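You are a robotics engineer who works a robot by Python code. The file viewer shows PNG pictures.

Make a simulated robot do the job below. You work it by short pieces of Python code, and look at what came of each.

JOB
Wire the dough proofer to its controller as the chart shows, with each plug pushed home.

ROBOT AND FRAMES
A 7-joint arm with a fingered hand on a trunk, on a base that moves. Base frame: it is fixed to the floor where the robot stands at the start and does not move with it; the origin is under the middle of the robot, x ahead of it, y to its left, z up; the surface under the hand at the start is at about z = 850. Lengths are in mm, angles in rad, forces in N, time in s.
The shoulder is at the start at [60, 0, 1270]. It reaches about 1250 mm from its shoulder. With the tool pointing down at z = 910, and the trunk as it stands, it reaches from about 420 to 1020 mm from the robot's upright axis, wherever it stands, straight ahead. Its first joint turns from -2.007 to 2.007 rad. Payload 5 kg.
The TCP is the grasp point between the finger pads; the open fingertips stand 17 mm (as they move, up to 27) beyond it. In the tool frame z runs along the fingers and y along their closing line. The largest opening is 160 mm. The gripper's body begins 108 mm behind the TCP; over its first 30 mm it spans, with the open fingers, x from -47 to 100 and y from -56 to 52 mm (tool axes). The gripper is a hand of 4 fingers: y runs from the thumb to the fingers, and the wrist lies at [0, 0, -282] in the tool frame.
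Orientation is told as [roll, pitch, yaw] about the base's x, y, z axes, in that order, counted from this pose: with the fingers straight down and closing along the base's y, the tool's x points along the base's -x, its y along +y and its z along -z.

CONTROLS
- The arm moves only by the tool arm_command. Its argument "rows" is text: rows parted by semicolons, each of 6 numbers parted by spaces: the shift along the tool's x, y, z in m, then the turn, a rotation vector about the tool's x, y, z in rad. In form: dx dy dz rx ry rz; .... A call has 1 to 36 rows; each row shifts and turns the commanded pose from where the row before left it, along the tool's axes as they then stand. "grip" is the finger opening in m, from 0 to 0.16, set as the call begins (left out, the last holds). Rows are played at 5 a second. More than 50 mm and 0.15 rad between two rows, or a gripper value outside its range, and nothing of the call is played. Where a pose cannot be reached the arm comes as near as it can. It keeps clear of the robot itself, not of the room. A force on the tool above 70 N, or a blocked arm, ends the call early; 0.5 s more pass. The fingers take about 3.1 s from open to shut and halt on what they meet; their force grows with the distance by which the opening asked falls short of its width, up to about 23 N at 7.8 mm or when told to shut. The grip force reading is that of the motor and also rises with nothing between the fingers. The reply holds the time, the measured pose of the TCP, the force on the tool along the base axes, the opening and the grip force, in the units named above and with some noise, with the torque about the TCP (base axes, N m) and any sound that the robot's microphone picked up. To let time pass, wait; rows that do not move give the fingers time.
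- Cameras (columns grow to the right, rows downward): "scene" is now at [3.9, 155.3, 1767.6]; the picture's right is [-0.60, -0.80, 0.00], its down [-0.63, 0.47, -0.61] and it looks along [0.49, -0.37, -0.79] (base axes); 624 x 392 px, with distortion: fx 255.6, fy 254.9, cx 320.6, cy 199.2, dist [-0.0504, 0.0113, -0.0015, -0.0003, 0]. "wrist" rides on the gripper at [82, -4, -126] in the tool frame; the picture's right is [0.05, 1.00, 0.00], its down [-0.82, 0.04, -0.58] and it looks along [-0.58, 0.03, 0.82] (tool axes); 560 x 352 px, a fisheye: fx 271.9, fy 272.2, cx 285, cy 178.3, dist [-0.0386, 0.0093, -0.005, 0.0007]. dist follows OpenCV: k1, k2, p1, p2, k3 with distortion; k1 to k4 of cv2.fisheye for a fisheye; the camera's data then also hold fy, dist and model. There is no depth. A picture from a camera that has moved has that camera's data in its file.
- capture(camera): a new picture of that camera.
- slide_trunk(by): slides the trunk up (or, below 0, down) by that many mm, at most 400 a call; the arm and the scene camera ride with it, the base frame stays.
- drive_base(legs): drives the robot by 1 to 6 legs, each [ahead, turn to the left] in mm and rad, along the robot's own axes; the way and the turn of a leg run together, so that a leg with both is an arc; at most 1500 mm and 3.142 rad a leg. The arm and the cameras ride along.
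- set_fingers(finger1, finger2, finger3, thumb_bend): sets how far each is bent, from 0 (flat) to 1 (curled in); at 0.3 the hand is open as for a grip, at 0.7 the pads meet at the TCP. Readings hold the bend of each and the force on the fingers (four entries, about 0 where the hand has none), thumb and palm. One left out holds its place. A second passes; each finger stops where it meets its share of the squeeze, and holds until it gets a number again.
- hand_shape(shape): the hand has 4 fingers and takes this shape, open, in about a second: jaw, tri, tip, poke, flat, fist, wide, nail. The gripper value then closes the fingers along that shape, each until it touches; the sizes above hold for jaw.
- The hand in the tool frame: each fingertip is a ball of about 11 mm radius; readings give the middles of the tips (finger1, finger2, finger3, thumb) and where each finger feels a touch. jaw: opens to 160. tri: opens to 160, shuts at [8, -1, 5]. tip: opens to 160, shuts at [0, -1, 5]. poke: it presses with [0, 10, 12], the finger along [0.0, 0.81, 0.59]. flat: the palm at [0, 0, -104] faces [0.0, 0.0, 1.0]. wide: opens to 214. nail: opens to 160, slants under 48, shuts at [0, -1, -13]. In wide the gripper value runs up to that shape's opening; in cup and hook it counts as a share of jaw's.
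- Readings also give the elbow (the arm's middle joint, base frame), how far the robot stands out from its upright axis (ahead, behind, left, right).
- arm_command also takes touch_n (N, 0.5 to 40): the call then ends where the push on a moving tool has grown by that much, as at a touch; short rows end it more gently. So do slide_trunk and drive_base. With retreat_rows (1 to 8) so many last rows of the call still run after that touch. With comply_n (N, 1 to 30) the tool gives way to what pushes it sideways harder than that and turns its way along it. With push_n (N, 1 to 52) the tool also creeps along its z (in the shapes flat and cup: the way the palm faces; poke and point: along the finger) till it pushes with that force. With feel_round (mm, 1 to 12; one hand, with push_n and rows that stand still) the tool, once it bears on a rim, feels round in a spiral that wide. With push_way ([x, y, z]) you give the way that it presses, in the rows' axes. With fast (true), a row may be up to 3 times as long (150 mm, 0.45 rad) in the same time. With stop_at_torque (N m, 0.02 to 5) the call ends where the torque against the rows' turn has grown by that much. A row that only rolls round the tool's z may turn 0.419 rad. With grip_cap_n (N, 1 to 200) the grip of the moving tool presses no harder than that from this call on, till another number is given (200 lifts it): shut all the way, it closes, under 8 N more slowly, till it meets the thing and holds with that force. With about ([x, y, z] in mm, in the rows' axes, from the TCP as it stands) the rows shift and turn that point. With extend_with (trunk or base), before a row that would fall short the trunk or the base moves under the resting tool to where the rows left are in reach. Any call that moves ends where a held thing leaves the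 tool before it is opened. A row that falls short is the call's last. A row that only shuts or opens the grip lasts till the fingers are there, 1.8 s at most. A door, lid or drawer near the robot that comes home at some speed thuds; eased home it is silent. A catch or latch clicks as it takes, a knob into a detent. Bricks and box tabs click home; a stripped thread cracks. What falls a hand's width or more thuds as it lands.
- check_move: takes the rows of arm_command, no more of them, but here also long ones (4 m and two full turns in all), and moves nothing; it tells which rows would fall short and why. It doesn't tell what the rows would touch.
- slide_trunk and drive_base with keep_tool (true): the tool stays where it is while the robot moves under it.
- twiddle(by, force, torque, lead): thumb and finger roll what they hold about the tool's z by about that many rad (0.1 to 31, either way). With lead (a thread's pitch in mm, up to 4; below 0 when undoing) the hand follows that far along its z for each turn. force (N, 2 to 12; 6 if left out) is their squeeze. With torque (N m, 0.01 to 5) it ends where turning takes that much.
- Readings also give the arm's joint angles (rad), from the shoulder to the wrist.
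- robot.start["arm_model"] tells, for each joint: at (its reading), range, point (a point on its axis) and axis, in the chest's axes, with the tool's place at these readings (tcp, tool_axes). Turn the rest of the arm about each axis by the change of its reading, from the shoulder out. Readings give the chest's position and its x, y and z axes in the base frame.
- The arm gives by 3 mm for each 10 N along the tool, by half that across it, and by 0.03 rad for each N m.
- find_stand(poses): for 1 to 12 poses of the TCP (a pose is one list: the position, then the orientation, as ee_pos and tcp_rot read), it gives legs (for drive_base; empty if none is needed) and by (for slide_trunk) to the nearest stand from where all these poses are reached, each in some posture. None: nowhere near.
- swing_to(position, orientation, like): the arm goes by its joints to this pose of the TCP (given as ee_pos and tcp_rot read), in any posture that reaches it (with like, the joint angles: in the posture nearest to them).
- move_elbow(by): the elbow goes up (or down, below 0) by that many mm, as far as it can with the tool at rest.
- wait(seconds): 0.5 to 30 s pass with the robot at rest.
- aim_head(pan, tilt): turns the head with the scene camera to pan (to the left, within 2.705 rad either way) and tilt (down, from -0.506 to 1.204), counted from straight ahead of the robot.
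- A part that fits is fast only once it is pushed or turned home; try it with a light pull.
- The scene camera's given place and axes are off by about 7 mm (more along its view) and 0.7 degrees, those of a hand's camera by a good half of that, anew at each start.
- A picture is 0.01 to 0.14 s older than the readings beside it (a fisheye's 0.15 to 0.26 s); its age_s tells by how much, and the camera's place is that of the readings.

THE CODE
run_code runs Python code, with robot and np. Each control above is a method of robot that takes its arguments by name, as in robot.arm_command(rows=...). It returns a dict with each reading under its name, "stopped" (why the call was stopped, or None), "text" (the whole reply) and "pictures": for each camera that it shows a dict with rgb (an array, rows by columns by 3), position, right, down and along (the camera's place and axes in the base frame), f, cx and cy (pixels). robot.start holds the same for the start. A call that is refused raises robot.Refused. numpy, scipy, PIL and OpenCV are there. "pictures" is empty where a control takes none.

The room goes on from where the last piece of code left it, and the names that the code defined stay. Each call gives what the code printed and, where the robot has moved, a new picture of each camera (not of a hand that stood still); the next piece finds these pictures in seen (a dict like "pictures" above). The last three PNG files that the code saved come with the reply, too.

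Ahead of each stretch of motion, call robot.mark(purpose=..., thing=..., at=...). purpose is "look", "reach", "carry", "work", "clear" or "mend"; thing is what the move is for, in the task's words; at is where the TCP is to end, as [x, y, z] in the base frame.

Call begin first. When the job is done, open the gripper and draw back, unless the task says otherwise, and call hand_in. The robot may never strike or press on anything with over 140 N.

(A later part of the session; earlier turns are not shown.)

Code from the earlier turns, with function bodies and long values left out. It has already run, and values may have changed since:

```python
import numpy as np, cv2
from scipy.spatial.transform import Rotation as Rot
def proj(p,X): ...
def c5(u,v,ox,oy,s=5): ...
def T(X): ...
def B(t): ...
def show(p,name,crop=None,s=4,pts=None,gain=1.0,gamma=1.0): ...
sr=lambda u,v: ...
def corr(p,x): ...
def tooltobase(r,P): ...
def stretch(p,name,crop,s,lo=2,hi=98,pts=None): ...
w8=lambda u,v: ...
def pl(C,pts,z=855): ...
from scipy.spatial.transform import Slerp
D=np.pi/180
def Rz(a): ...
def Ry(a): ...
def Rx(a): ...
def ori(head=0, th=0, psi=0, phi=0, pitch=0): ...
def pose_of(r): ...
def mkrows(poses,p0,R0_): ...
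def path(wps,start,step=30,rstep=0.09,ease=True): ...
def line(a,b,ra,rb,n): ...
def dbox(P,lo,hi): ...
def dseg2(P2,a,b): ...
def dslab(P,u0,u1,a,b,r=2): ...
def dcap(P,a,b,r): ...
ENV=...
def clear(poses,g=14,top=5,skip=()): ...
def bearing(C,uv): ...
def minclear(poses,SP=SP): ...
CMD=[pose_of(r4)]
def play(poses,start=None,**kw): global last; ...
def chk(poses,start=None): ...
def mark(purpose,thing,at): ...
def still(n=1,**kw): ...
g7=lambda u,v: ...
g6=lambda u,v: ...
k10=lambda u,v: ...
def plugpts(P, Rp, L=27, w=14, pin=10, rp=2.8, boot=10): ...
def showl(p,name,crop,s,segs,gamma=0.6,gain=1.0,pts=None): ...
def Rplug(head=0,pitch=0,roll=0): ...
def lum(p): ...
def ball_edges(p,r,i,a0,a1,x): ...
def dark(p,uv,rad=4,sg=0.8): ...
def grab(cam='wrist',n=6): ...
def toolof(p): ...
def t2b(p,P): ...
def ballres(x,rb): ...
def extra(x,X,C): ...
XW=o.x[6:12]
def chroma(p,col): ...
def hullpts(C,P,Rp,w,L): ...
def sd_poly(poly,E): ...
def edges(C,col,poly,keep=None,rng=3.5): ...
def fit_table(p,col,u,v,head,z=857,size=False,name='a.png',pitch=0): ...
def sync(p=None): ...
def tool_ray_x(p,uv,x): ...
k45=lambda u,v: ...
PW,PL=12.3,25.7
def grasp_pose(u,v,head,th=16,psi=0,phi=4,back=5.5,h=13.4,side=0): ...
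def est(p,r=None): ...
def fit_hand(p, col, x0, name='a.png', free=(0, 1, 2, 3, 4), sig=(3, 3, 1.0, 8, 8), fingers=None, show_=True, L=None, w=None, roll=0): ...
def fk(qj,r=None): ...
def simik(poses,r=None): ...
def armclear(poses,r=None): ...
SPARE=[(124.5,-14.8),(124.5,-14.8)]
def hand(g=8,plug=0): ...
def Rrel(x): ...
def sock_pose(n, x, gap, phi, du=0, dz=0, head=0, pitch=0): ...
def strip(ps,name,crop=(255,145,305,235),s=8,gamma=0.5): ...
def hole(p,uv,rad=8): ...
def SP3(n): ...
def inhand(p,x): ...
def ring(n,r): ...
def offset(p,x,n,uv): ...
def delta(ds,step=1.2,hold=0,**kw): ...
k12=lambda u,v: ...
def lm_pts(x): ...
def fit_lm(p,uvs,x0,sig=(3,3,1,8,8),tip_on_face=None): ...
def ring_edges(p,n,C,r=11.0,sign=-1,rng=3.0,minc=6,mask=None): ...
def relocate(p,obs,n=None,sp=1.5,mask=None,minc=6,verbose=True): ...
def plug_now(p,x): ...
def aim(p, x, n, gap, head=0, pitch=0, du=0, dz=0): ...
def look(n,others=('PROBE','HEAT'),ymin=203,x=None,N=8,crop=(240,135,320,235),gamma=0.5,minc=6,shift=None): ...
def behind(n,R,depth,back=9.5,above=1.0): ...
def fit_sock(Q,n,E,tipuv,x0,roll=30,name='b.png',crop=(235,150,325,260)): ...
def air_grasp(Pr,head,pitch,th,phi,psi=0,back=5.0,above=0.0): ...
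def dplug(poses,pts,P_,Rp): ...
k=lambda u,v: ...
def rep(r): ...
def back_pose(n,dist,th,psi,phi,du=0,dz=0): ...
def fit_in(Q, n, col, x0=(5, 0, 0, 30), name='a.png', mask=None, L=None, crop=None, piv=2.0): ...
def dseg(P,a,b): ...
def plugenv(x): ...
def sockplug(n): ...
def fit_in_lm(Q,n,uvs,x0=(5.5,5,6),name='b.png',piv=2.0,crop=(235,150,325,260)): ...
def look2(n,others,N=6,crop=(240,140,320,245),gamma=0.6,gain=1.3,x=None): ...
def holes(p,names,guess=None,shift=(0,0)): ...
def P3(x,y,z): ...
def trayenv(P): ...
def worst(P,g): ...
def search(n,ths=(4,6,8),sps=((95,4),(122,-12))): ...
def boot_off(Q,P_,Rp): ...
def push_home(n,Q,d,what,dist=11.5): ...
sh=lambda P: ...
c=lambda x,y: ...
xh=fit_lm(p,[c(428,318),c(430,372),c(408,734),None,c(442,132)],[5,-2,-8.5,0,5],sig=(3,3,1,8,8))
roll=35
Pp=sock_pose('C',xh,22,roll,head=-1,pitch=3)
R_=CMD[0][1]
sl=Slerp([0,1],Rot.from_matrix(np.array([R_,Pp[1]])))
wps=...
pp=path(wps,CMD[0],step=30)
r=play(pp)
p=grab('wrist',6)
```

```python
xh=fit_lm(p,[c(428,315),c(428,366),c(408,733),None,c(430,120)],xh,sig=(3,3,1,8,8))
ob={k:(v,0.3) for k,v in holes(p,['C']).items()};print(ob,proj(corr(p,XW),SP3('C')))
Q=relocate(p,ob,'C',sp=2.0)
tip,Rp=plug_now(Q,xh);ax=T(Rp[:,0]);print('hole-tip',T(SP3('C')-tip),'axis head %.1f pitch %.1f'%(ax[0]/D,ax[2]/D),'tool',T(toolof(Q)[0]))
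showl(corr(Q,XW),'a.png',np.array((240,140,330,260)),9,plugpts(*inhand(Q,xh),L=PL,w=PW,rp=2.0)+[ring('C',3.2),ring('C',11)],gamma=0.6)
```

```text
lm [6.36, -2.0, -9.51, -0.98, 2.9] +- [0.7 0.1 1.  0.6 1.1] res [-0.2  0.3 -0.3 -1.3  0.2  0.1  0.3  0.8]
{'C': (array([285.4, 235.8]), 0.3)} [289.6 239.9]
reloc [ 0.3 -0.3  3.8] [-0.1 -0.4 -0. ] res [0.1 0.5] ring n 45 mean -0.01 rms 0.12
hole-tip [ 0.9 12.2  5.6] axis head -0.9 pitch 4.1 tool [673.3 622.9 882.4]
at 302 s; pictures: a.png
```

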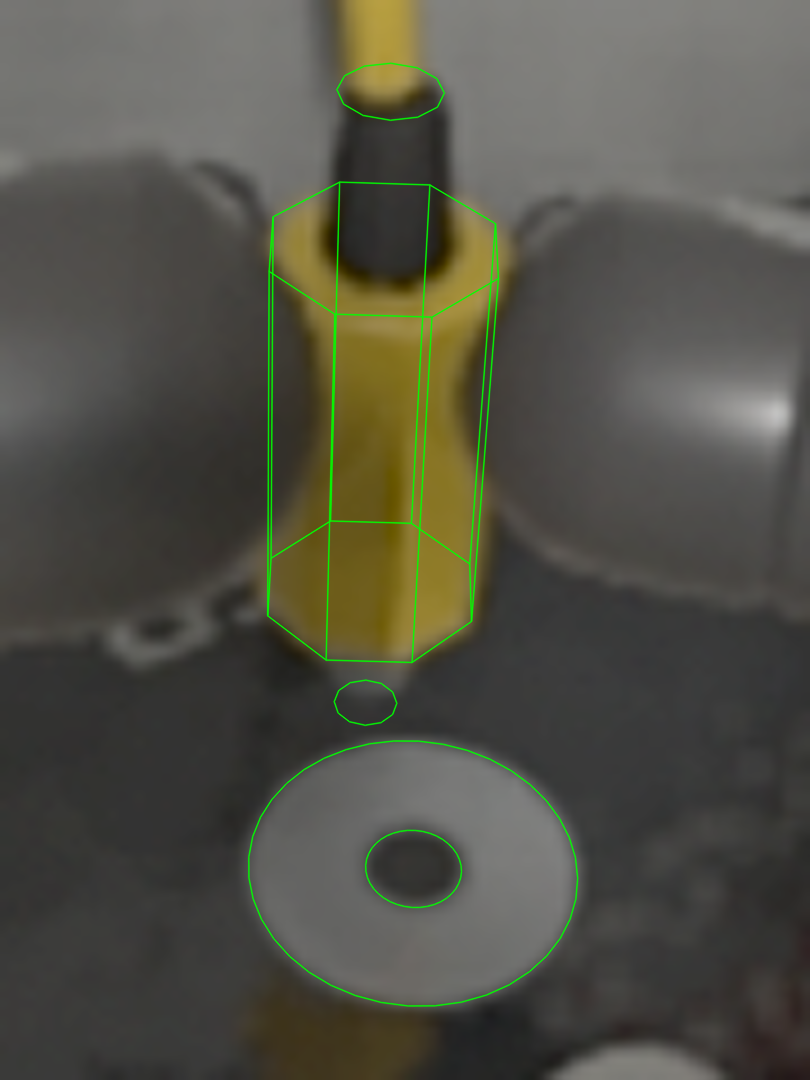

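```python
xh=fit_lm(p,[c(428,315),c(428,366),c(408,733),None,c(430,120)],[5.5,-2,-8.6,0,5],sig=(3,3,0.5,8,8))
CMD[0]=toolof(Q)
A_=aim(Q,xh,'C',2.5,-1,3.5)
print(T(A_[0]-CMD[0][0]),worst(A_,7))
mark('work','yellow plug into socket C',T(A_[0])+[0,6,0])
r=play(path([A_],CMD[0],step=4,rstep=0.03,ease=False)+[A_]);rep(r)
p=grab('wrist',8);show(p,'w.png',(240,140,320,235),10,gamma=0.6)
Q=relocate(p,{'C':(proj(corr(p,XW),SP3('C')),10.)},'C',sp=2.0,mask=lambda m:m[1]>207)
tip,Rp=plug_now(Q,xh);ax=T(Rp[:,0]);print('hole-tip',T(SP3('C')-tip),'axis head %.1f pitch %.1f'%(ax[0]/D,ax[2]/D),'tool',T(toolof(Q)[0]))
showl(corr(Q,XW),'a.png',np.array((240,140,320,245)),10,plugpts(*inhand(Q,xh),L=PL,w=PW,rp=2.0)+[ring('C',3.2),ring('C',11)],gamma=0.6)
```

```text
lm [5.83, -1.97, -8.76, -0.97, 2.43] +- [0.4 0.1 0.5 0.6 1. ] res [-0.2  0.3 -0.3 -1.3  0.2  0.1  0.3  0.9]
[0.5 8.9 6.5] (np.float64(10.885272527877458), 'f3/ctrl')
t 302.9 stop None | T [674.  632.4 885.6] err [ 0.2  0.5 -3.2] [-0.2 -0.1  0.2] | F [-0.1 -0.2  0.5] M [  3.1 -13.8   0. ] gap 128.8 gf 6.3 [0.0, 6.4, 0.1, 0.0, 6.6, 0.0] {'touch': [None, [-0.3, 6.1, -10.0], None, [-0.1, -6.7, -10.8]]}
meanF None bend [0.02, 0.73, 0.02, 0.59] tips [-0.4, 14.1, -11.4] [1.1, -16.0, -13.6] []
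reloc [ 2.  -0.   1.2] [ 0.  -0.3  0. ] res [-0.4 -0. ] ring n 38 mean 0.00 rms 0.10
hole-tip [-1.   2.5  1. ] axis head -0.8 pitch 3.8 tool [674.8 631.9 887.7]
at 303 s; pictures: scene, wrist, w.png, a.png
```

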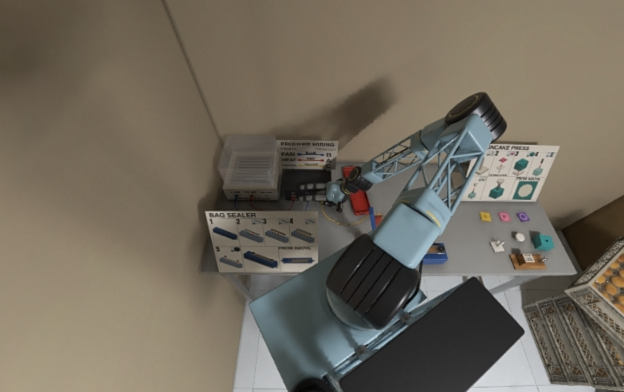

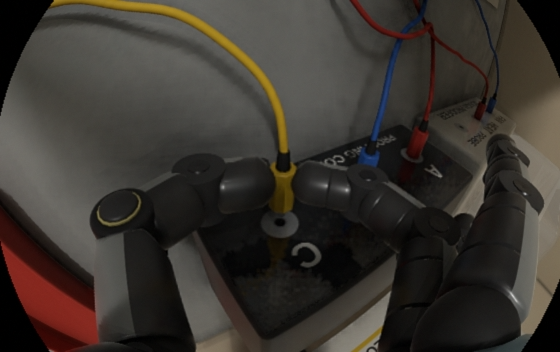

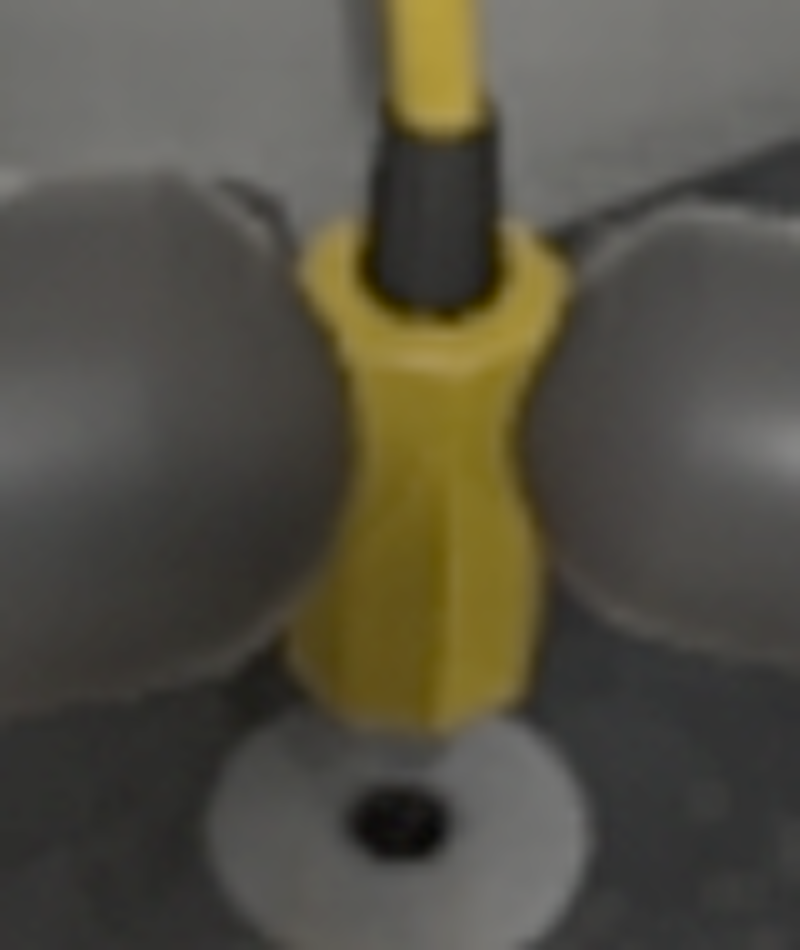

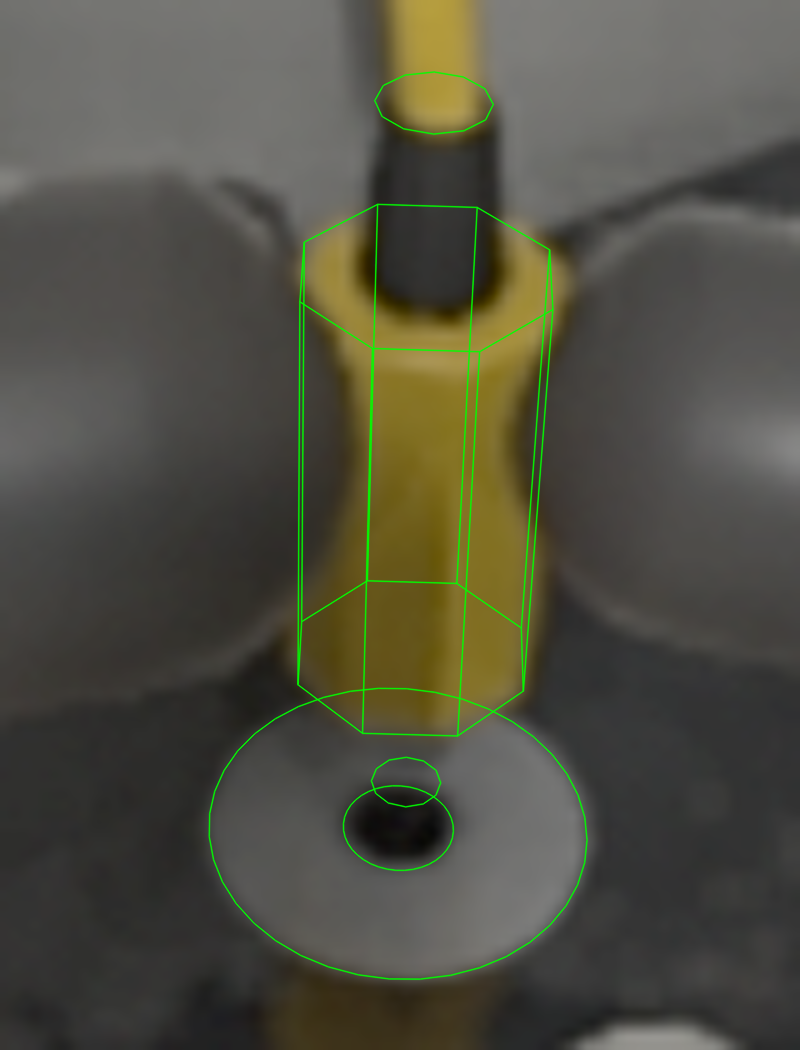

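```python
CMD[0]=toolof(Q)
r=delta([[-0.7,0.6,0.7],[-0.7,4,0.7],[-0.7,8.5,0.5]],step=1.5,hold=2,touch_n=5);rep(r)
p=grab('wrist',8);show(p,'w.png',(240,140,320,245),10,gamma=0.6)
Q=relocate(p,{'C':(proj(corr(p,XW),SP3('C')),10.)},'C',sp=2.0,mask=lambda m:m[1]>207)
tip,Rp=plug_now(Q,xh);ax=T(Rp[:,0]);print('hole-tip',T(SP3('C')-tip),'axis head %.1f pitch %.1f'%(ax[0]/D,ax[2]/D),'tool',T(toolof(Q)[0]))
showl(corr(Q,XW),'a.png',np.array((240,140,320,245)),10,plugpts(*inhand(Q,xh),L=PL,w=PW,rp=2.0)+[ring('C',3.2),ring('C',11)],gamma=0.6)
```

```text
t 305.1 stop stopped in row 8: the force on the tool changed by as much as was asked; the commanded pose now lies on the row's line, as far along as the tool got | T [672.1 639.4 888.6] err [-2.  -1.   0.4] [ 0.1 -0.   0. ] | F [-0.5 -0.8 -0.2] M [-20.   24.5 -10. ] gap 128.8 gf 6.6 [0.0, 6.6, 0.1, 0.0, 6.9, 0.1] {'touch': [None, [0.5, 5.4, -9.7], None, [-0.4, -7.5, -10.2]]}
meanF None bend [0.02, 0.73, 0.02, 0.59] tips [-0.4, 14.1, -11.4] [1.1, -16.0, -13.6] []
reloc [ 1.5 -1.1  2. ] [ 0.2 -0.1  0.1] res [-0.4 -0. ] ring n 29 mean -0.01 rms 0.11
hole-tip [ 0.1 -3.1 -0.2] axis head -0.8 pitch 3.8 tool [673.6 637.4 888.9]
at 305 s; pictures: scene, wrist, w.png, a.png
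```

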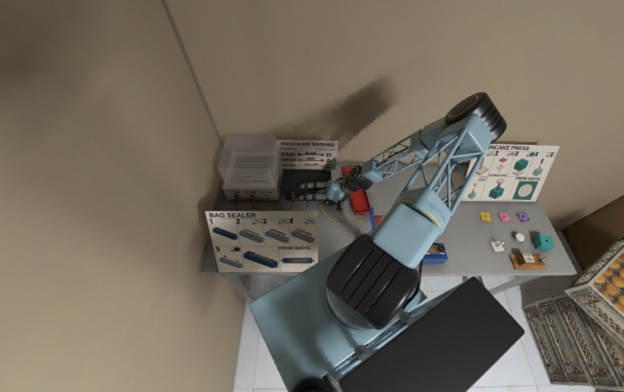

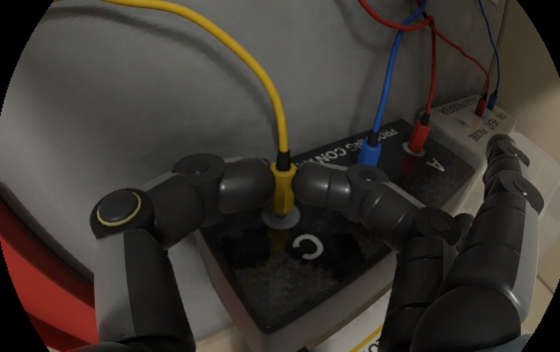

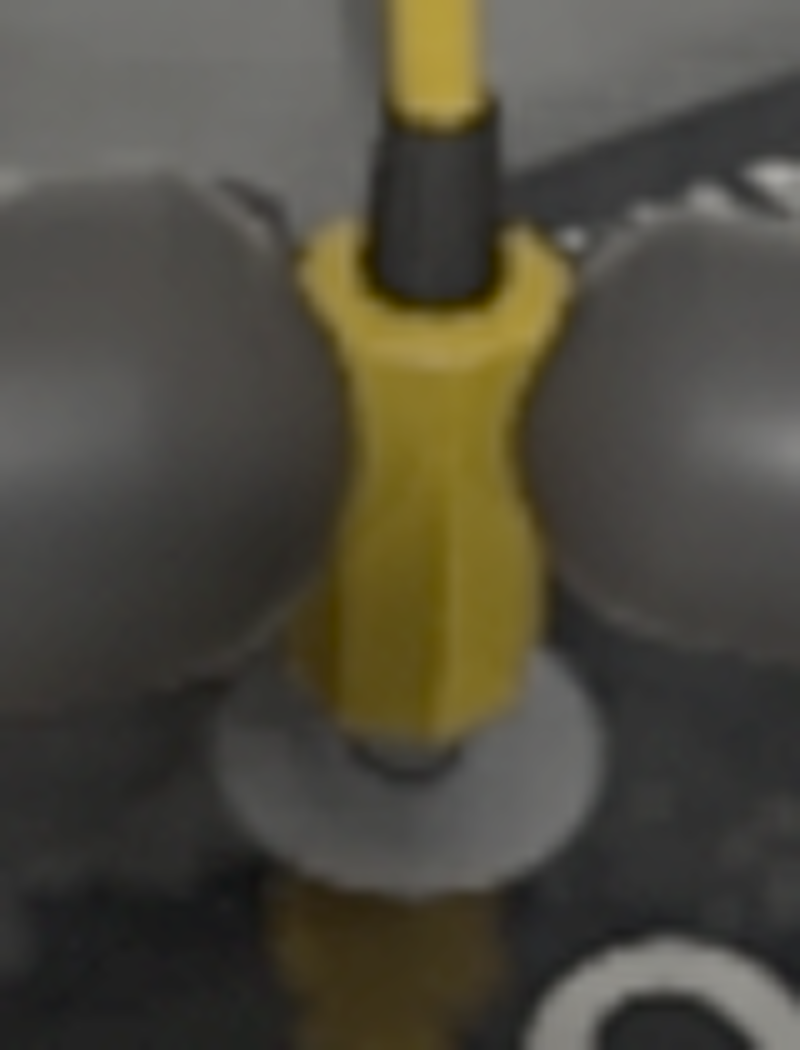

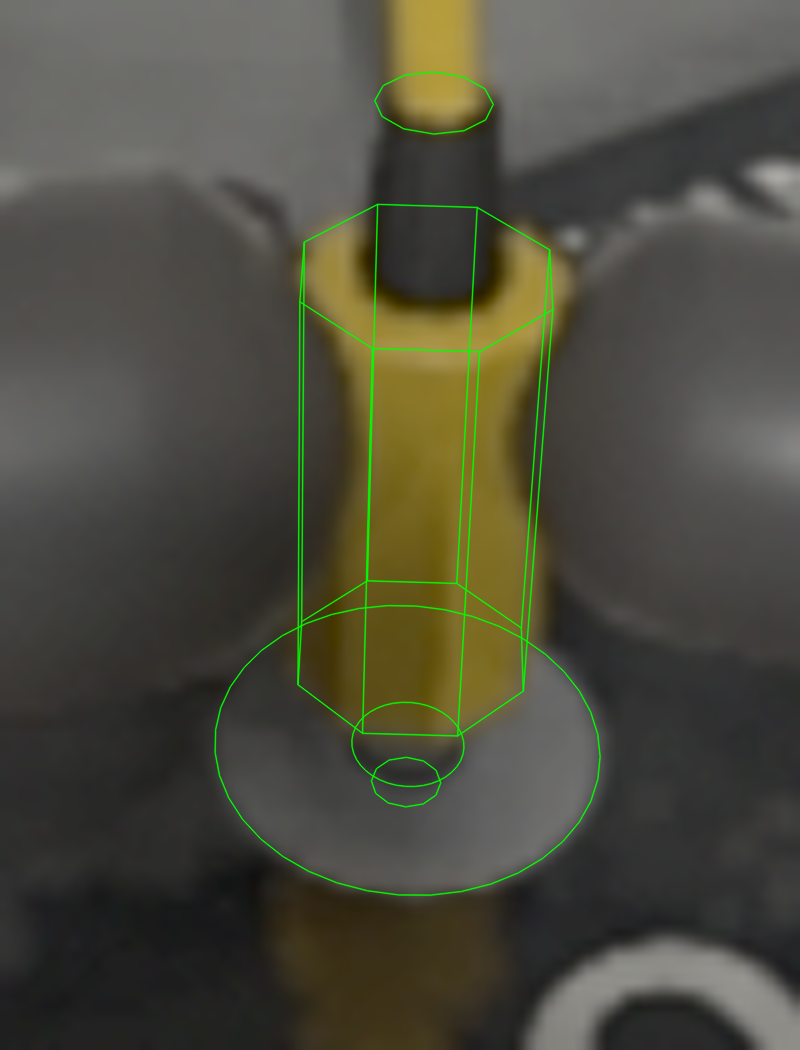

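```python
CMD[0]=toolof(Q)
r=delta([[0,4.5,0]],step=1.2,hold=3,touch_n=8);rep(r)
p=grab('wrist',8);show(p,'w.png',(240,140,320,245),10,gamma=0.6)
Q=relocate(p,{'C':(proj(corr(p,XW),SP3('C')),10.)},'C',sp=2.0,mask=lambda m:m[1]>207)
tip,Rp=plug_now(Q,xh);ax=T(Rp[:,0]);print('hole-tip',T(SP3('C')-tip),'axis head %.1f pitch %.1f'%(ax[0]/D,ax[2]/D),'tool',T(toolof(Q)[0]))
showl(corr(Q,XW),'a.png',np.array((240,140,320,245)),10,plugpts(*inhand(Q,xh),L=PL,w=PW,rp=2.0)+[ring('C',3.2),ring('C',11)],gamma=0.6)
```

```text
t 306.6 stop None | T [671.6 640.4 885.3] err [-2.  -1.6 -3.6] [0. 0. 0.] | F [-0.4 -6.6  0.1] M [-66.7   6.7 -40. ] gap 128.8 gf 6.4 [0.1, 6.5, 0.0, 0.1, 6.9, 0.1] {'touch': [None, [-0.1, 5.9, -10.6], None, [0.0, -6.7, -10.3]]}
meanF [-0.3 -7.2  0.6] bend [0.02, 0.73, 0.02, 0.59] tips [-0.4, 14.1, -11.4] [1.1, -16.0, -13.6] []
reloc [1.5 1.  0.6] [ 0.1 -0.1 -0. ] res [-0.3 -0.1] ring n 26 mean 0.00 rms 0.13
hole-tip [-0.3 -6.5  0.6] axis head -0.7 pitch 3.7 tool [674.  640.9 888.1]
at 307 s; pictures: scene, wrist, w.png, a.png
```

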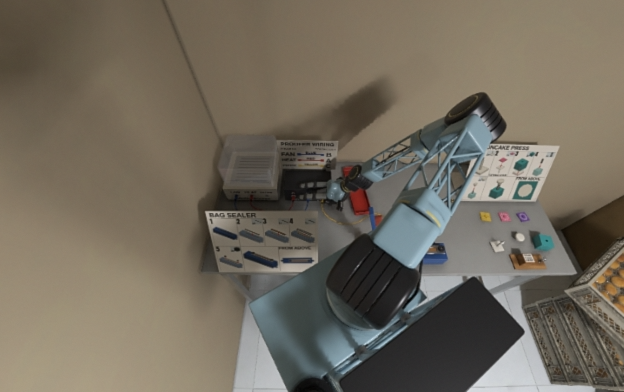

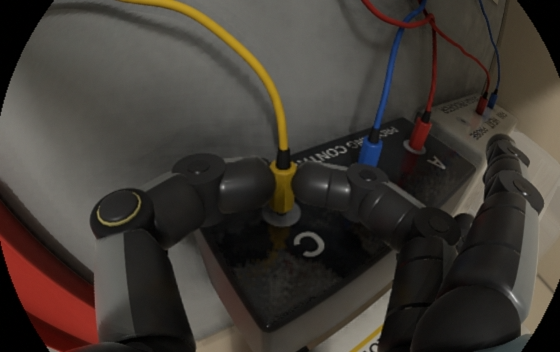

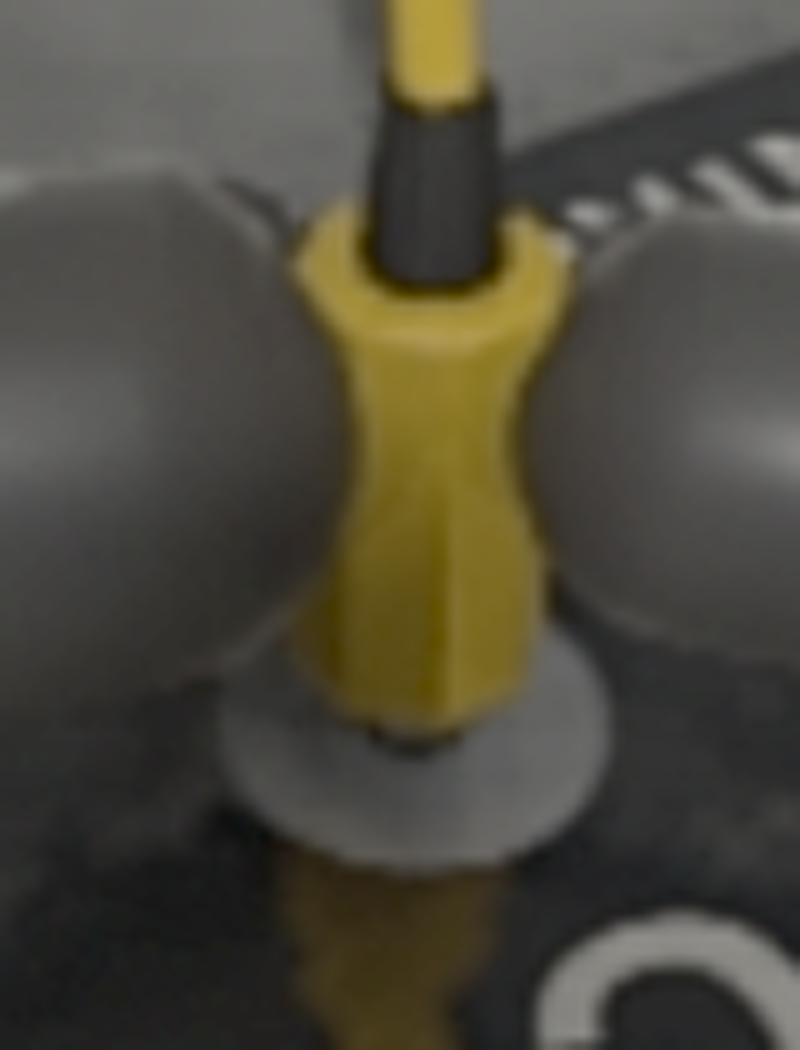

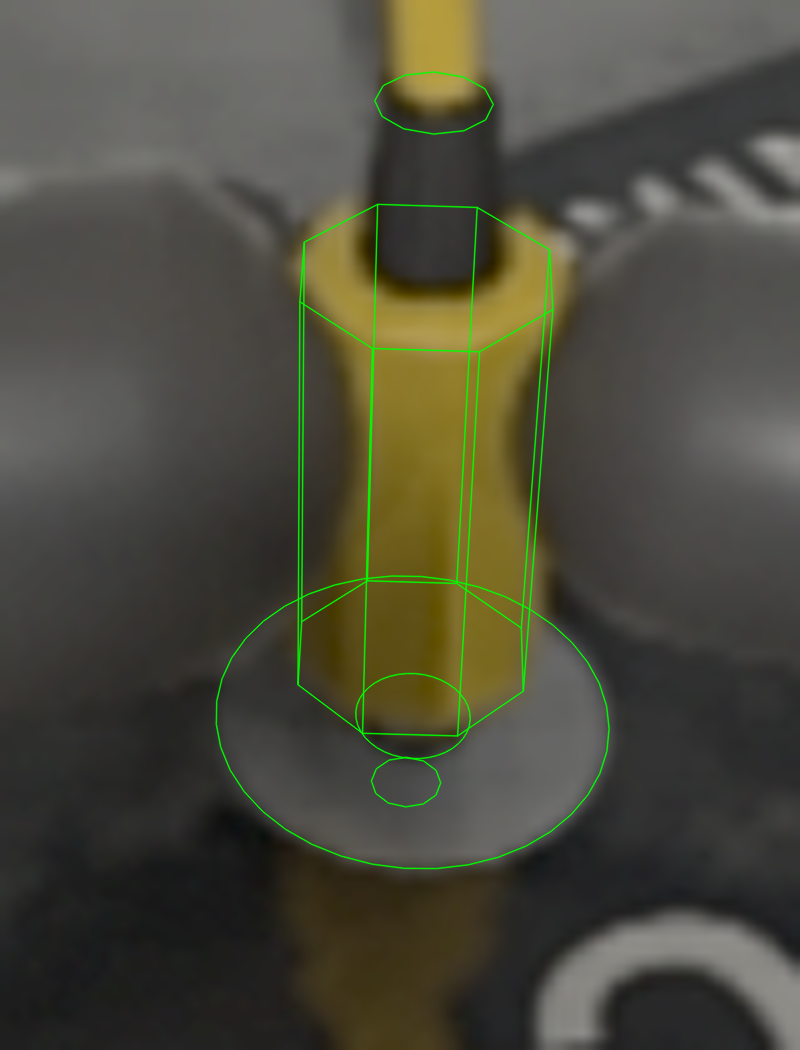

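```python
Qin=Q
for sp in [(95,4),(124,-14)]:
    SPARE[:]=[sp,sp]
    for th,psi,phi in [(12,7.5,27),(10,4,30),(10,0,32),(8,0,34),(12,0,30),(12,4,34),(8,-3,34)]:
        print(sp,th,psi,phi,worst(back_pose('C',41,th,psi,phi),16),worst(back_pose('C',29,th,psi,phi),3), clear([back_pose('C',29,th,psi,phi)],3,top=4))
print(T(toolof(Q)[0]),T(back_pose('C',41,10,0,32,du=-3,dz=-3)[0]))
```

```text
(95, 4) 12 7.5 27 (np.float64(10.08950289423592), 'f3/ctrl') (np.float64(-1.9104971057641933), 'f3/ctrl') ['f3/ctrl -2@0', 'th/ctrl 12@0', 'f2/ctrl 20@0', 'th/table 21@0']
(95, 4) 10 4 30 (np.float64(4.363236872892799), 'f3/ctrl') (np.float64(-7.636763127107088), 'f3/ctrl') ['f3/ctrl -8@0', 'th/ctrl 14@0', 'f2/ctrl 19@0', 'th/table 19@0']
(95, 4) 10 0 32 (np.float64(-2.4962516107038937), 'f3/ctrl') (np.float64(-14.496251610704007), 'f3/ctrl') ['f3/ctrl -14@0', 'th/ctrl 16@0', 'th/table 18@0', 'f2/ctrl 18@0']
(95, 4) 8 0 34 (np.float64(-2.0739847785680467), 'f3/ctrl') (np.float64(-14.073984778567933), 'f3/ctrl') ['f3/ctrl -14@0', 'th/ctrl 16@0', 'th/table 16@0', 'f2/ctrl 18@0']
(95, 4) 12 0 30 (np.float64(-2.878926765915935), 'f3/ctrl') (np.float64(-14.878926765915935), 'f3/ctrl') ['f3/ctrl -15@0', 'th/ctrl 16@0', 'f2/ctrl 18@0', 'th/table 19@0']
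(95, 4) 12 4 34 (np.float64(3.9814938951258227), 'f3/ctrl') (np.float64(-8.018506104874291), 'f3/ctrl') ['f3/ctrl -8@0', 'th/ctrl 14@0', 'th/table 16@0', 'f2/ctrl 19@0']
(95, 4) 8 -3 34 (np.float64(-7.117083443960837), 'f3/ctrl') (np.float64(-19.117083443960837), 'f3/ctrl') ['f3/ctrl -19@0', 'f2/ctrl 16@0', 'th/table 16@0', 'th/ctrl 18@0']
(124, -14) 12 7.5 27 (np.float64(17.874788667963003), 'th/table') (np.float64(8.661160536517585), 'f3/ctrl') ['f3/ctrl 9@0', 'th/ctrl 12@0', 'f2/ctrl 20@0', 'th/table 21@0']
(124, -14) 10 4 30 (np.float64(14.36689899695882), 'f3/ctrl') (np.float64(6.186567328330195), 'f3/ctrl') ['f3/ctrl 6@0', 'th/ctrl 14@0', 'f2/ctrl 19@0', 'th/table 19@0']
(124, -14) 10 0 32 (np.float64(10.20271023913369), 'f3/ctrl') (np.float64(6.728835680396742), 'f3/ctrl') ['f3/ctrl 7@0', 'th/ctrl 16@0', 'th/table 18@0', 'f2/ctrl 18@0']
(124, -14) 8 0 34 (np.float64(12.430231500636783), 'f3/ctrl') (np.float64(9.452505747443297), 'f3/ctrl') ['f3/ctrl 9@0', 'th/ctrl 16@0', 'th/table 16@0', 'f2/ctrl 18@0']
(124, -14) 12 0 30 (np.float64(8.084260824633517), 'f3/ctrl') (np.float64(3.948804850645047), 'f3/ctrl') ['f3/ctrl 4@0', 'th/ctrl 16@0', 'f2/ctrl 18@0', 'th/table 19@0']
(124, -14) 12 4 34 (np.float64(12.707775556732486), 'th/table') (np.float64(13.712941535064921), 'f3/ctrl') ['f3/ctrl 14@0', 'th/ctrl 14@0', 'th/table 16@0', 'f2/ctrl 19@0']
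(124, -14) 8 -3 34 (np.float64(9.088883661229769), 'f3/ctrl') (np.float64(8.490432393182687), 'f3/ctrl') ['f3/ctrl 8@0', 'f2/ctrl 16@0', 'th/table 16@0', 'th/ctrl 18@0']
[674.  640.9 888.1] [672.6 624.6 883.9]
at 307 s; pictures: none, as the robot has not moved
```

```python
SPARE[:]=[(95,4),(95,4)]
print(worst(back_pose('C',29,12,10,28),3))
CMD[0]=toolof(Q)
Bp=back_pose('C',41,12,10,28,du=-2,dz=-3)
mark('reach','rear of the yellow plug in C',T(Bp[0]))
r=delta([[0,-2.2,0]],step=1.2);rep(r)
r=still(3,grip=0.016);rep(r)
p=grab('wrist',4);show(p,'w.png',(235,140,325,250),8,gamma=0.6)
```

```text
(np.float64(2.4991808794309236), 'f3/ctrl')
t 307.3 stop None | T [671.6 639.8 885.4] err [-2.4  1.1 -2.7] [-0.2 -0.1 -0.1] | F [ 0.1 -1.2 -0.4] M [-20.   24.5 -30. ] gap 128.7 gf 6.4 [0.1, 6.5, 0.0, 0.0, 6.5, 0.0] {'touch': [None, [-0.6, 5.5, -10.2], None, [-0.1, -7.0, -11.0]]}
meanF None bend [0.02, 0.73, 0.02, 0.59] tips [-0.4, 14.1, -11.4] [1.1, -16.0, -13.6] []
t 308.9 stop None | T [671.6 640.3 885.2] err [-2.5  1.6 -2.9] [-0.1 -0.1 -0.1] | F [ 0.7  0.5 -0.2] M [  6.2 -27.6 -10. ] gap 16.0 gf 0.1 [0.0, 0.0, 0.0, 0.0, 0.0, 0.0] {}
meanF [-0.  -0.5  0.2] bend [0.02, 0.71, 0.02, 0.57] tips [0.4, 18.0, -12.2] [0.3, -21.6, -14.8] []
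at 309 s; pictures: scene, wrist, w.png
```

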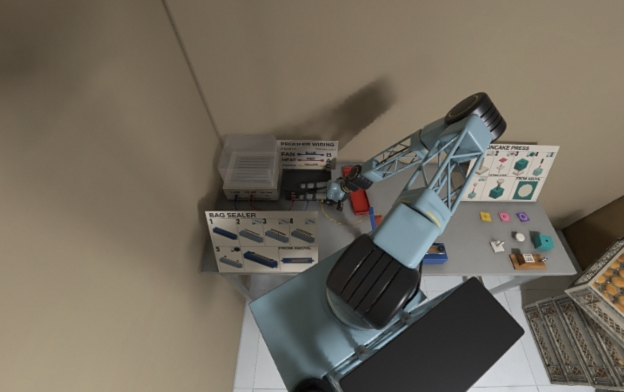

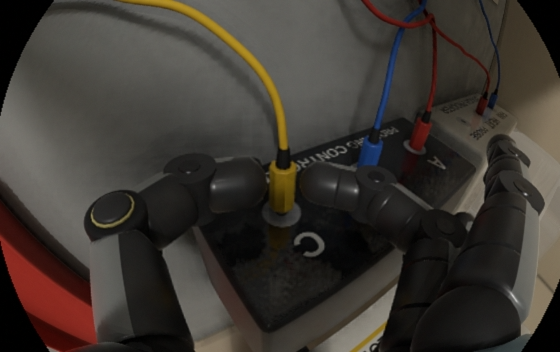

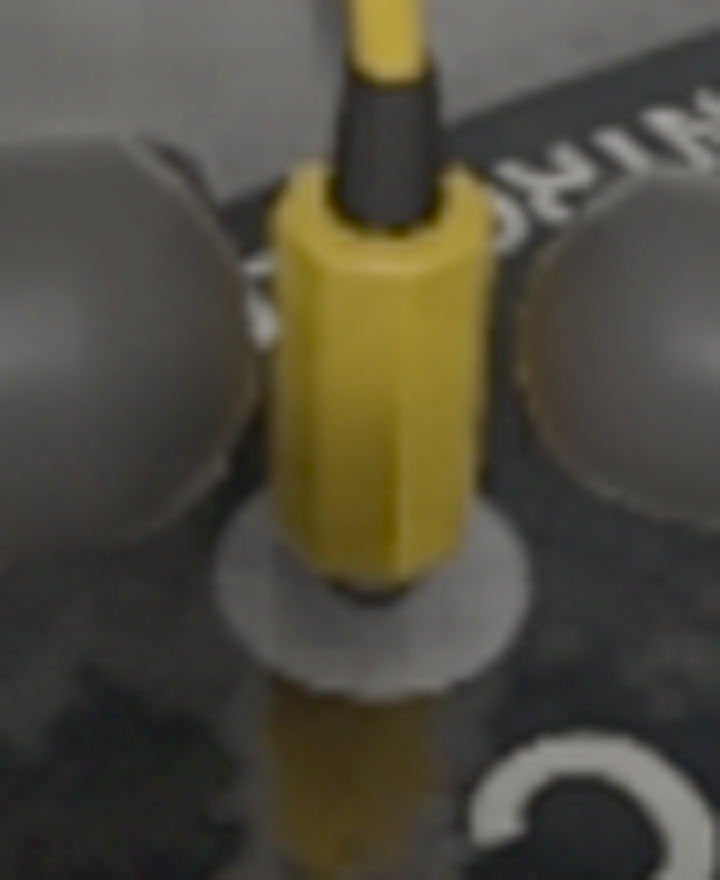

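```python
Q=relocate(p,{'C':(proj(corr(p,XW),SP3('C')),10.)},'C',sp=2.0,mask=lambda m:m[1]>207)
CMD[0]=toolof(Q)
Bp=back_pose('C',41,12,10,28,du=-0.5,dz=-2)
print(T(CMD[0][0]),T(Bp[0]))
pp=path([Bp],CMD[0],step=4,rstep=0.05)
r=play(pp+[Bp]);rep(r)
p=grab('wrist',8);show(p,'w.png',(235,150,325,260),10,gamma=0.6)
ob={k:(v,0.4) for k,v in holes(p,['C']).items()}
Q=relocate(p,{'C':(proj(corr(p,XW),SP3('C')),10.)},'C',sp=2.0,mask=lambda m:m[1]>222)
```

```text
reloc [1.3 0.6 0.9] [ 0.  -0.2 -0. ] res [-0.3 -0.1] ring n 27 mean 0.01 rms 0.14
[673.8 640.4 888.2] [674.8 624.6 884.6]
t 310.8 stop None | T [673.9 624.7 883.6] err [-0.9  0.2 -1. ] [ 0.2  0.2 -0.1] | F [0.2 0.7 0.1] M [-24.5 -20.   10. ] gap 15.3 gf 0.1 [0.1, 0.0, 0.1, 0.1, 0.1, 0.0] {}
meanF None bend [0.02, 0.71, 0.02, 0.57] tips [0.4, 18.0, -12.2] [0.3, -21.6, -14.8] []
reloc [0.9 0.1 1.1] [-0.  -0.2  0.1] res [-0.2 -0.1] ring n 29 mean -0.01 rms 0.11
at 311 s; pictures: scene, wrist, w.png
```

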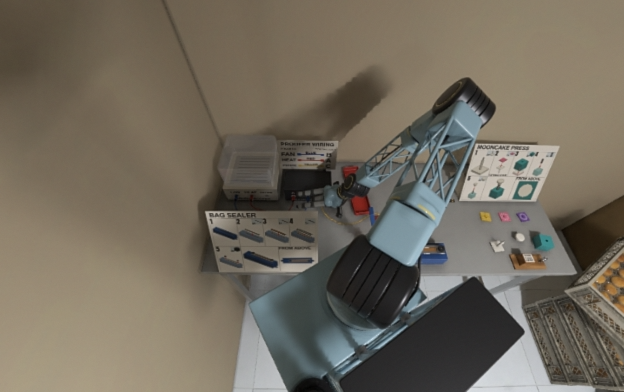

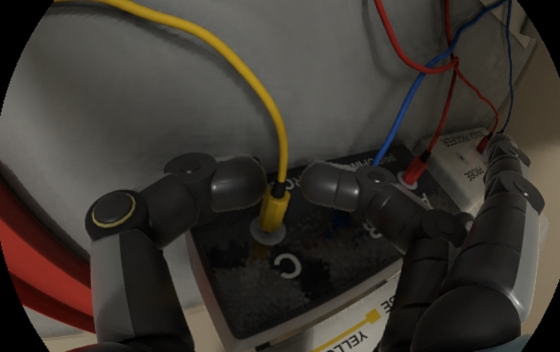

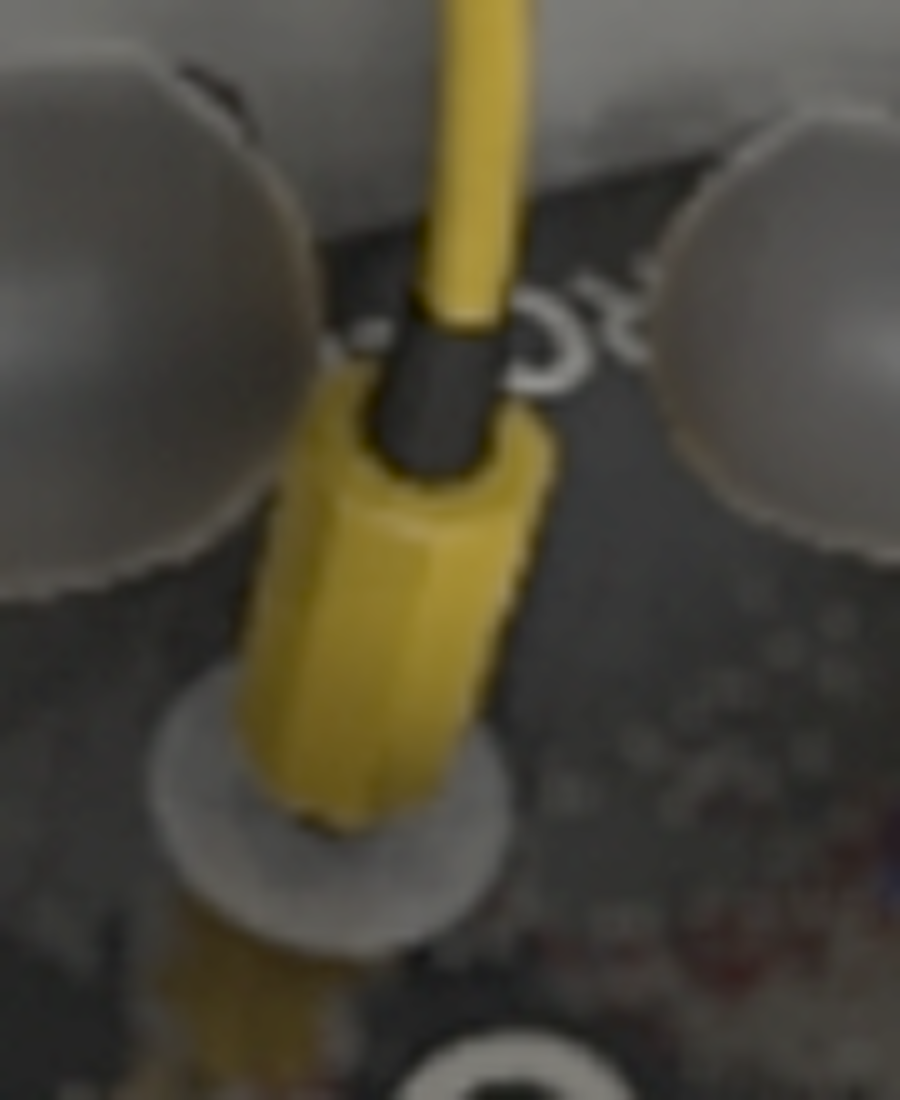

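```python
c2=lambda x,y:c5(x,y,235,150,10)
xi,P_,Rp=fit_in_lm(Q,'C',[c2(428,476),c2(418,530),c2(342,826),c2(462,332)])
d=boot_off(Q,P_,Rp)
```

```text
gap,head,pitch [5.17, -1.51, 4.98] +- [0.9 0.9 1.1] res [-0.4  0.9  0.3 -0.3 -0.3 -0.3  0.1 -0.4]
rear [667.9 632.6 893.7] boot in tool [ -1.   -2.5 -11.3] move [ 1.   0.3 -1.3]
at 311 s; pictures: b.png
```

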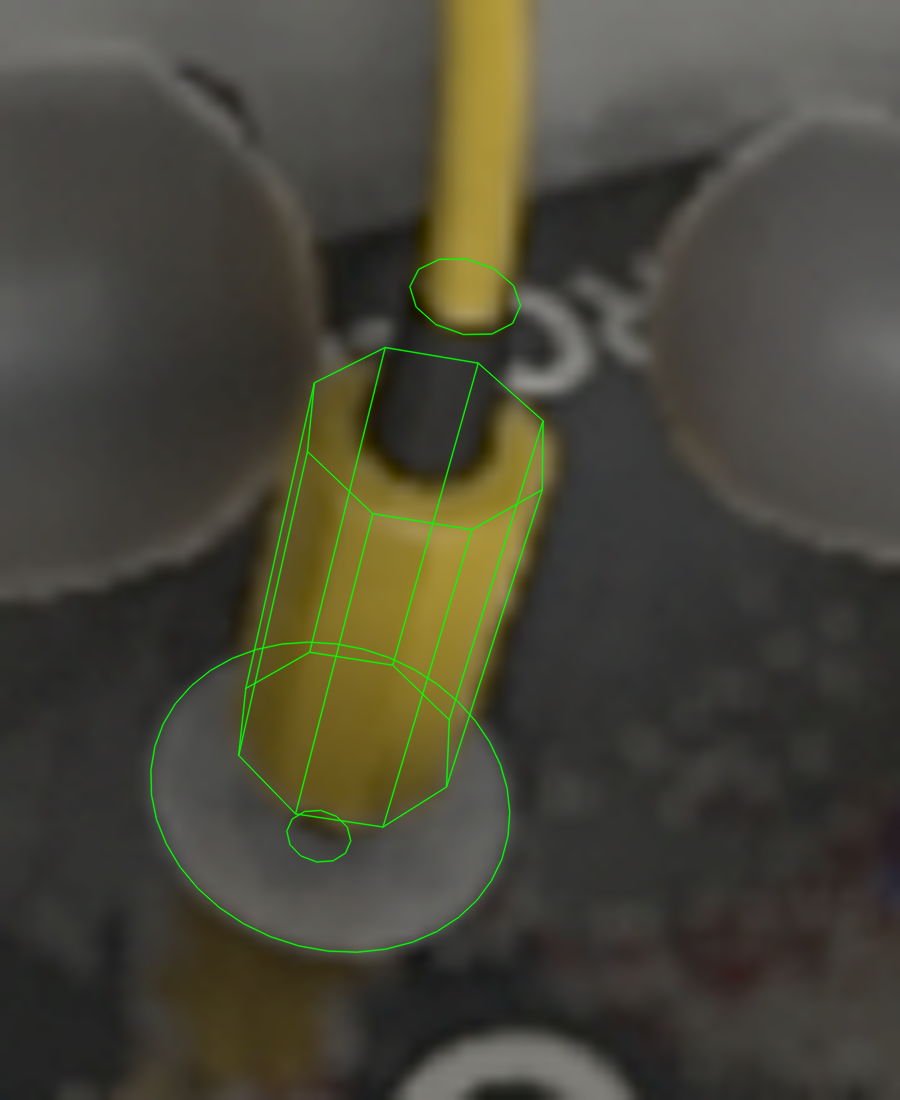

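```python
r=push_home('C',Q,d-[0,0.5,0],'yellow plug home in socket C')
```

```text
t 312.2 stop None | T [674.8 624.5 883.4] err [-1.9 -0.3  0.4] [ 0.1  0.  -0.1] | F [-0.9 -0.   0.4] M [ -6.2  27.6 -40. ] gap 1.4 gf 10.4 [0.0, 7.3, 0.0, 0.0, 8.6, 0.1] {'touch': [None, [-0.9, -0.3, -12.8], None, [-4.1, -5.3, -11.9]]}
meanF [-0.4 -0.5 -0.1] bend [0.12, 0.75, 0.13, 0.86] tips [0.3, 9.4, -11.5] [0.4, -16.1, -14.0] []
[667.5 622.6 892.9] [-0.5  0.   3.7]
t 314.6 stop None | T [672.7 632.3 887.2] err [-3.6 -4.   0.5] [ 0.2  0.  -0. ] | F [ -1.4 -11.9  -0.9] M [ -52.9    9.8 -140. ] gap 0.4 gf 23.2 [0.0, 18.1, 0.1, 0.0, 20.7, 0.1] {'touch': [None, [-0.2, 1.5, -12.9], None, [-2.3, -6.2, -12.9]]}
meanF [ -1.8 -10.9  -1.4] bend [0.27, 0.75, 0.18, 0.87] tips [0.6, 9.1, -13.2] [-0.2, -14.3, -15.0] ['heard: snap']
at 315 s; pictures: scene, wrist, w.png
```

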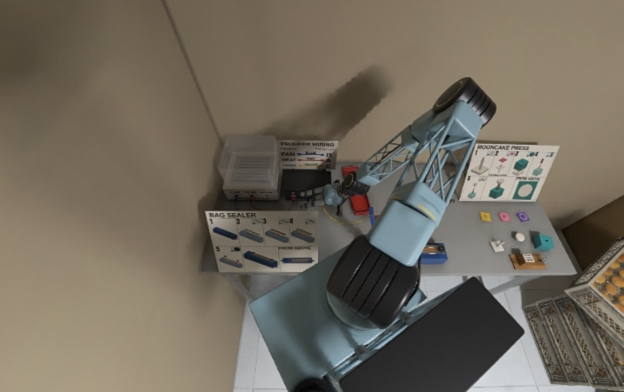

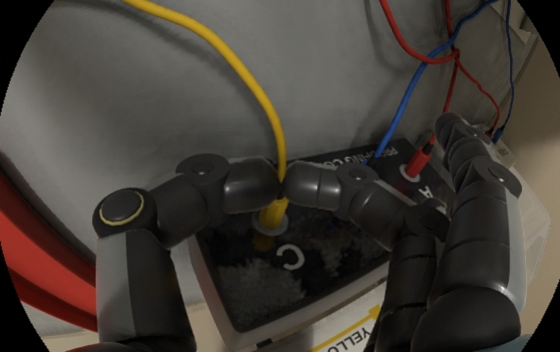

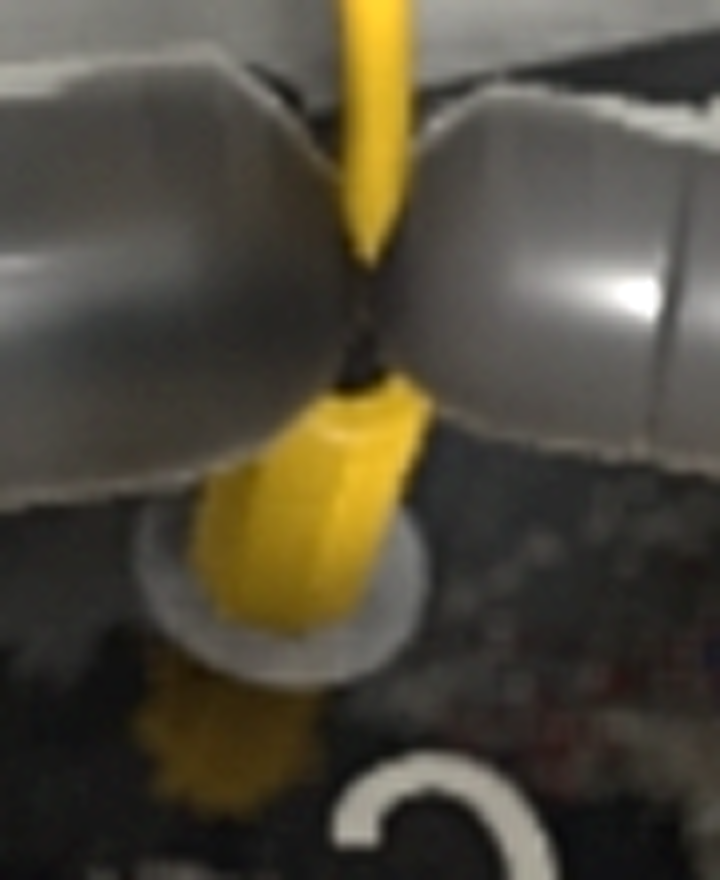

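```python
mark('work','light pull on the yellow plug in C',T(CMD[0][0])+[-1,-8,-0.5])
r=delta([[-0.8,-8,-0.5]],step=2.2,hold=3,touch_n=18);rep(r)
p=grab('wrist',6);show(p,'w.png',(235,150,325,260),8,gamma=0.9,gain=2.2)
```

```text
t 316.2 stop None | T [672.1 631.4 885.4] err [-3.3  3.1 -0.8] [ 0.1 -0.1  0.1] | F [ 0.1  4.1 -0.1] M [ 92.1 -22.7 -30. ] gap 0.2 gf 23.3 [0.0, 17.0, 0.1, 0.0, 17.5, 0.0] {'touch': [None, [0.1, 0.9, -12.3], None, [-1.8, -4.9, -12.9]]}
meanF [-0.9  4.3 -0.3] bend [0.27, 0.75, 0.18, 0.87] tips [0.2, 8.8, -13.2] [-0.2, -14.3, -15.0] []
at 316 s; pictures: scene, wrist, w.png
```

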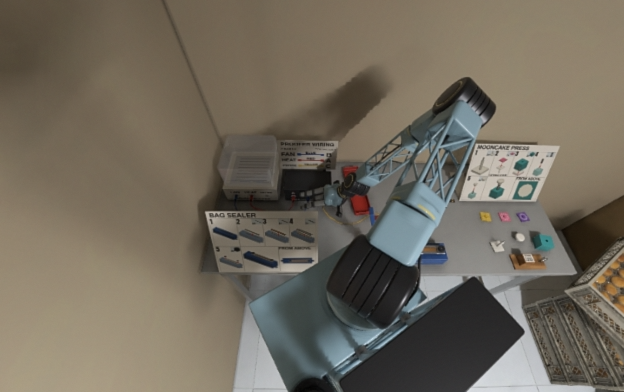

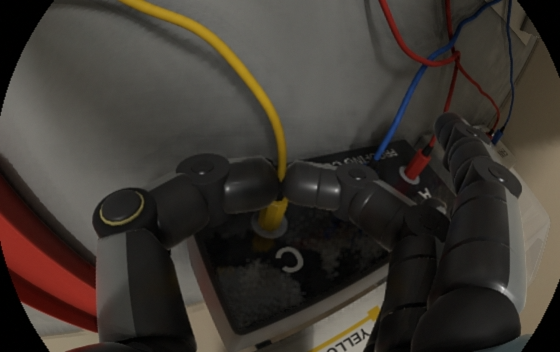

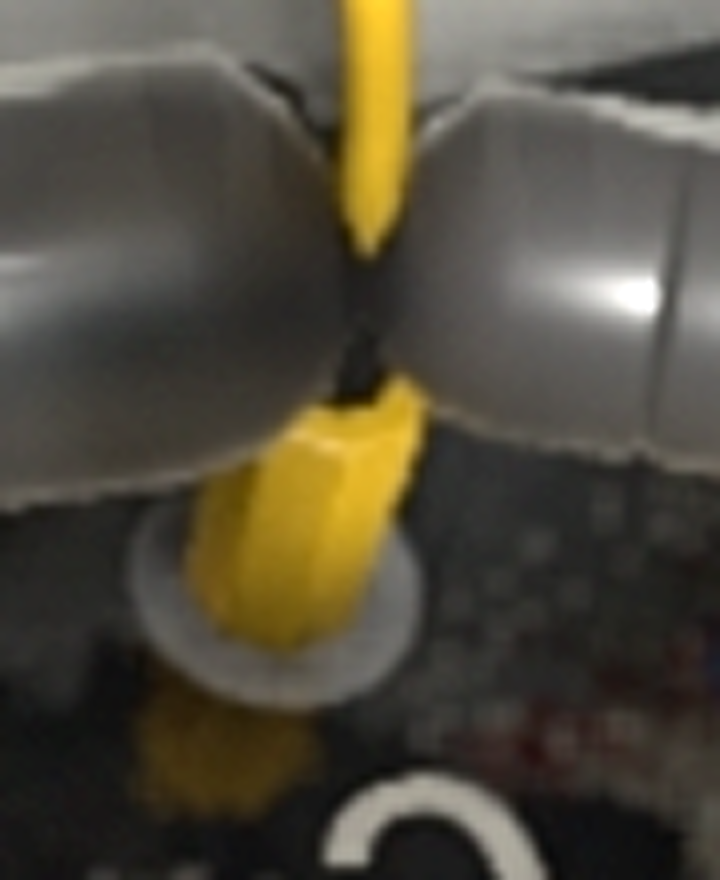

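```python
ENV['pC']=sockplug('C')
q,R=CMD[0]
mark('clear','yellow plug in C',T(q-32*R[:,2]))
pp=[(q+B([0,2.5,0]),R)]*3
pp+=path([(q+B([0,1.5,0])-32*R[:,2],R)],pp[-1],step=10)
r=play(pp,grip=0.019);rep(r)
p=grab('wrist',6);show(p,'w.png',(200,150,360,300),6,gamma=0.6)
ps=grab('scene',6);show(ps,'s.png',(300,160,500,280),6,gamma=0.8)
```

```text
t 318.4 stop None | T [657.1 624.7 913.1] err [-2.5  1.4 -0.1] [ 0.  -0.1  0.1] | F [-0.2 -0.2 -0.3] M [ 5.3  8.5 40. ] gap 19.8 gf 0.1 [0.0, 0.0, 0.0, 0.1, 0.1, 0.0] {}
meanF None bend [0.02, 0.71, 0.02, 0.56] tips [-0.2, 19.6, -12.1] [-0.4, -23.4, -14.1] []
at 318 s; pictures: scene, wrist, w.png, s.png
```

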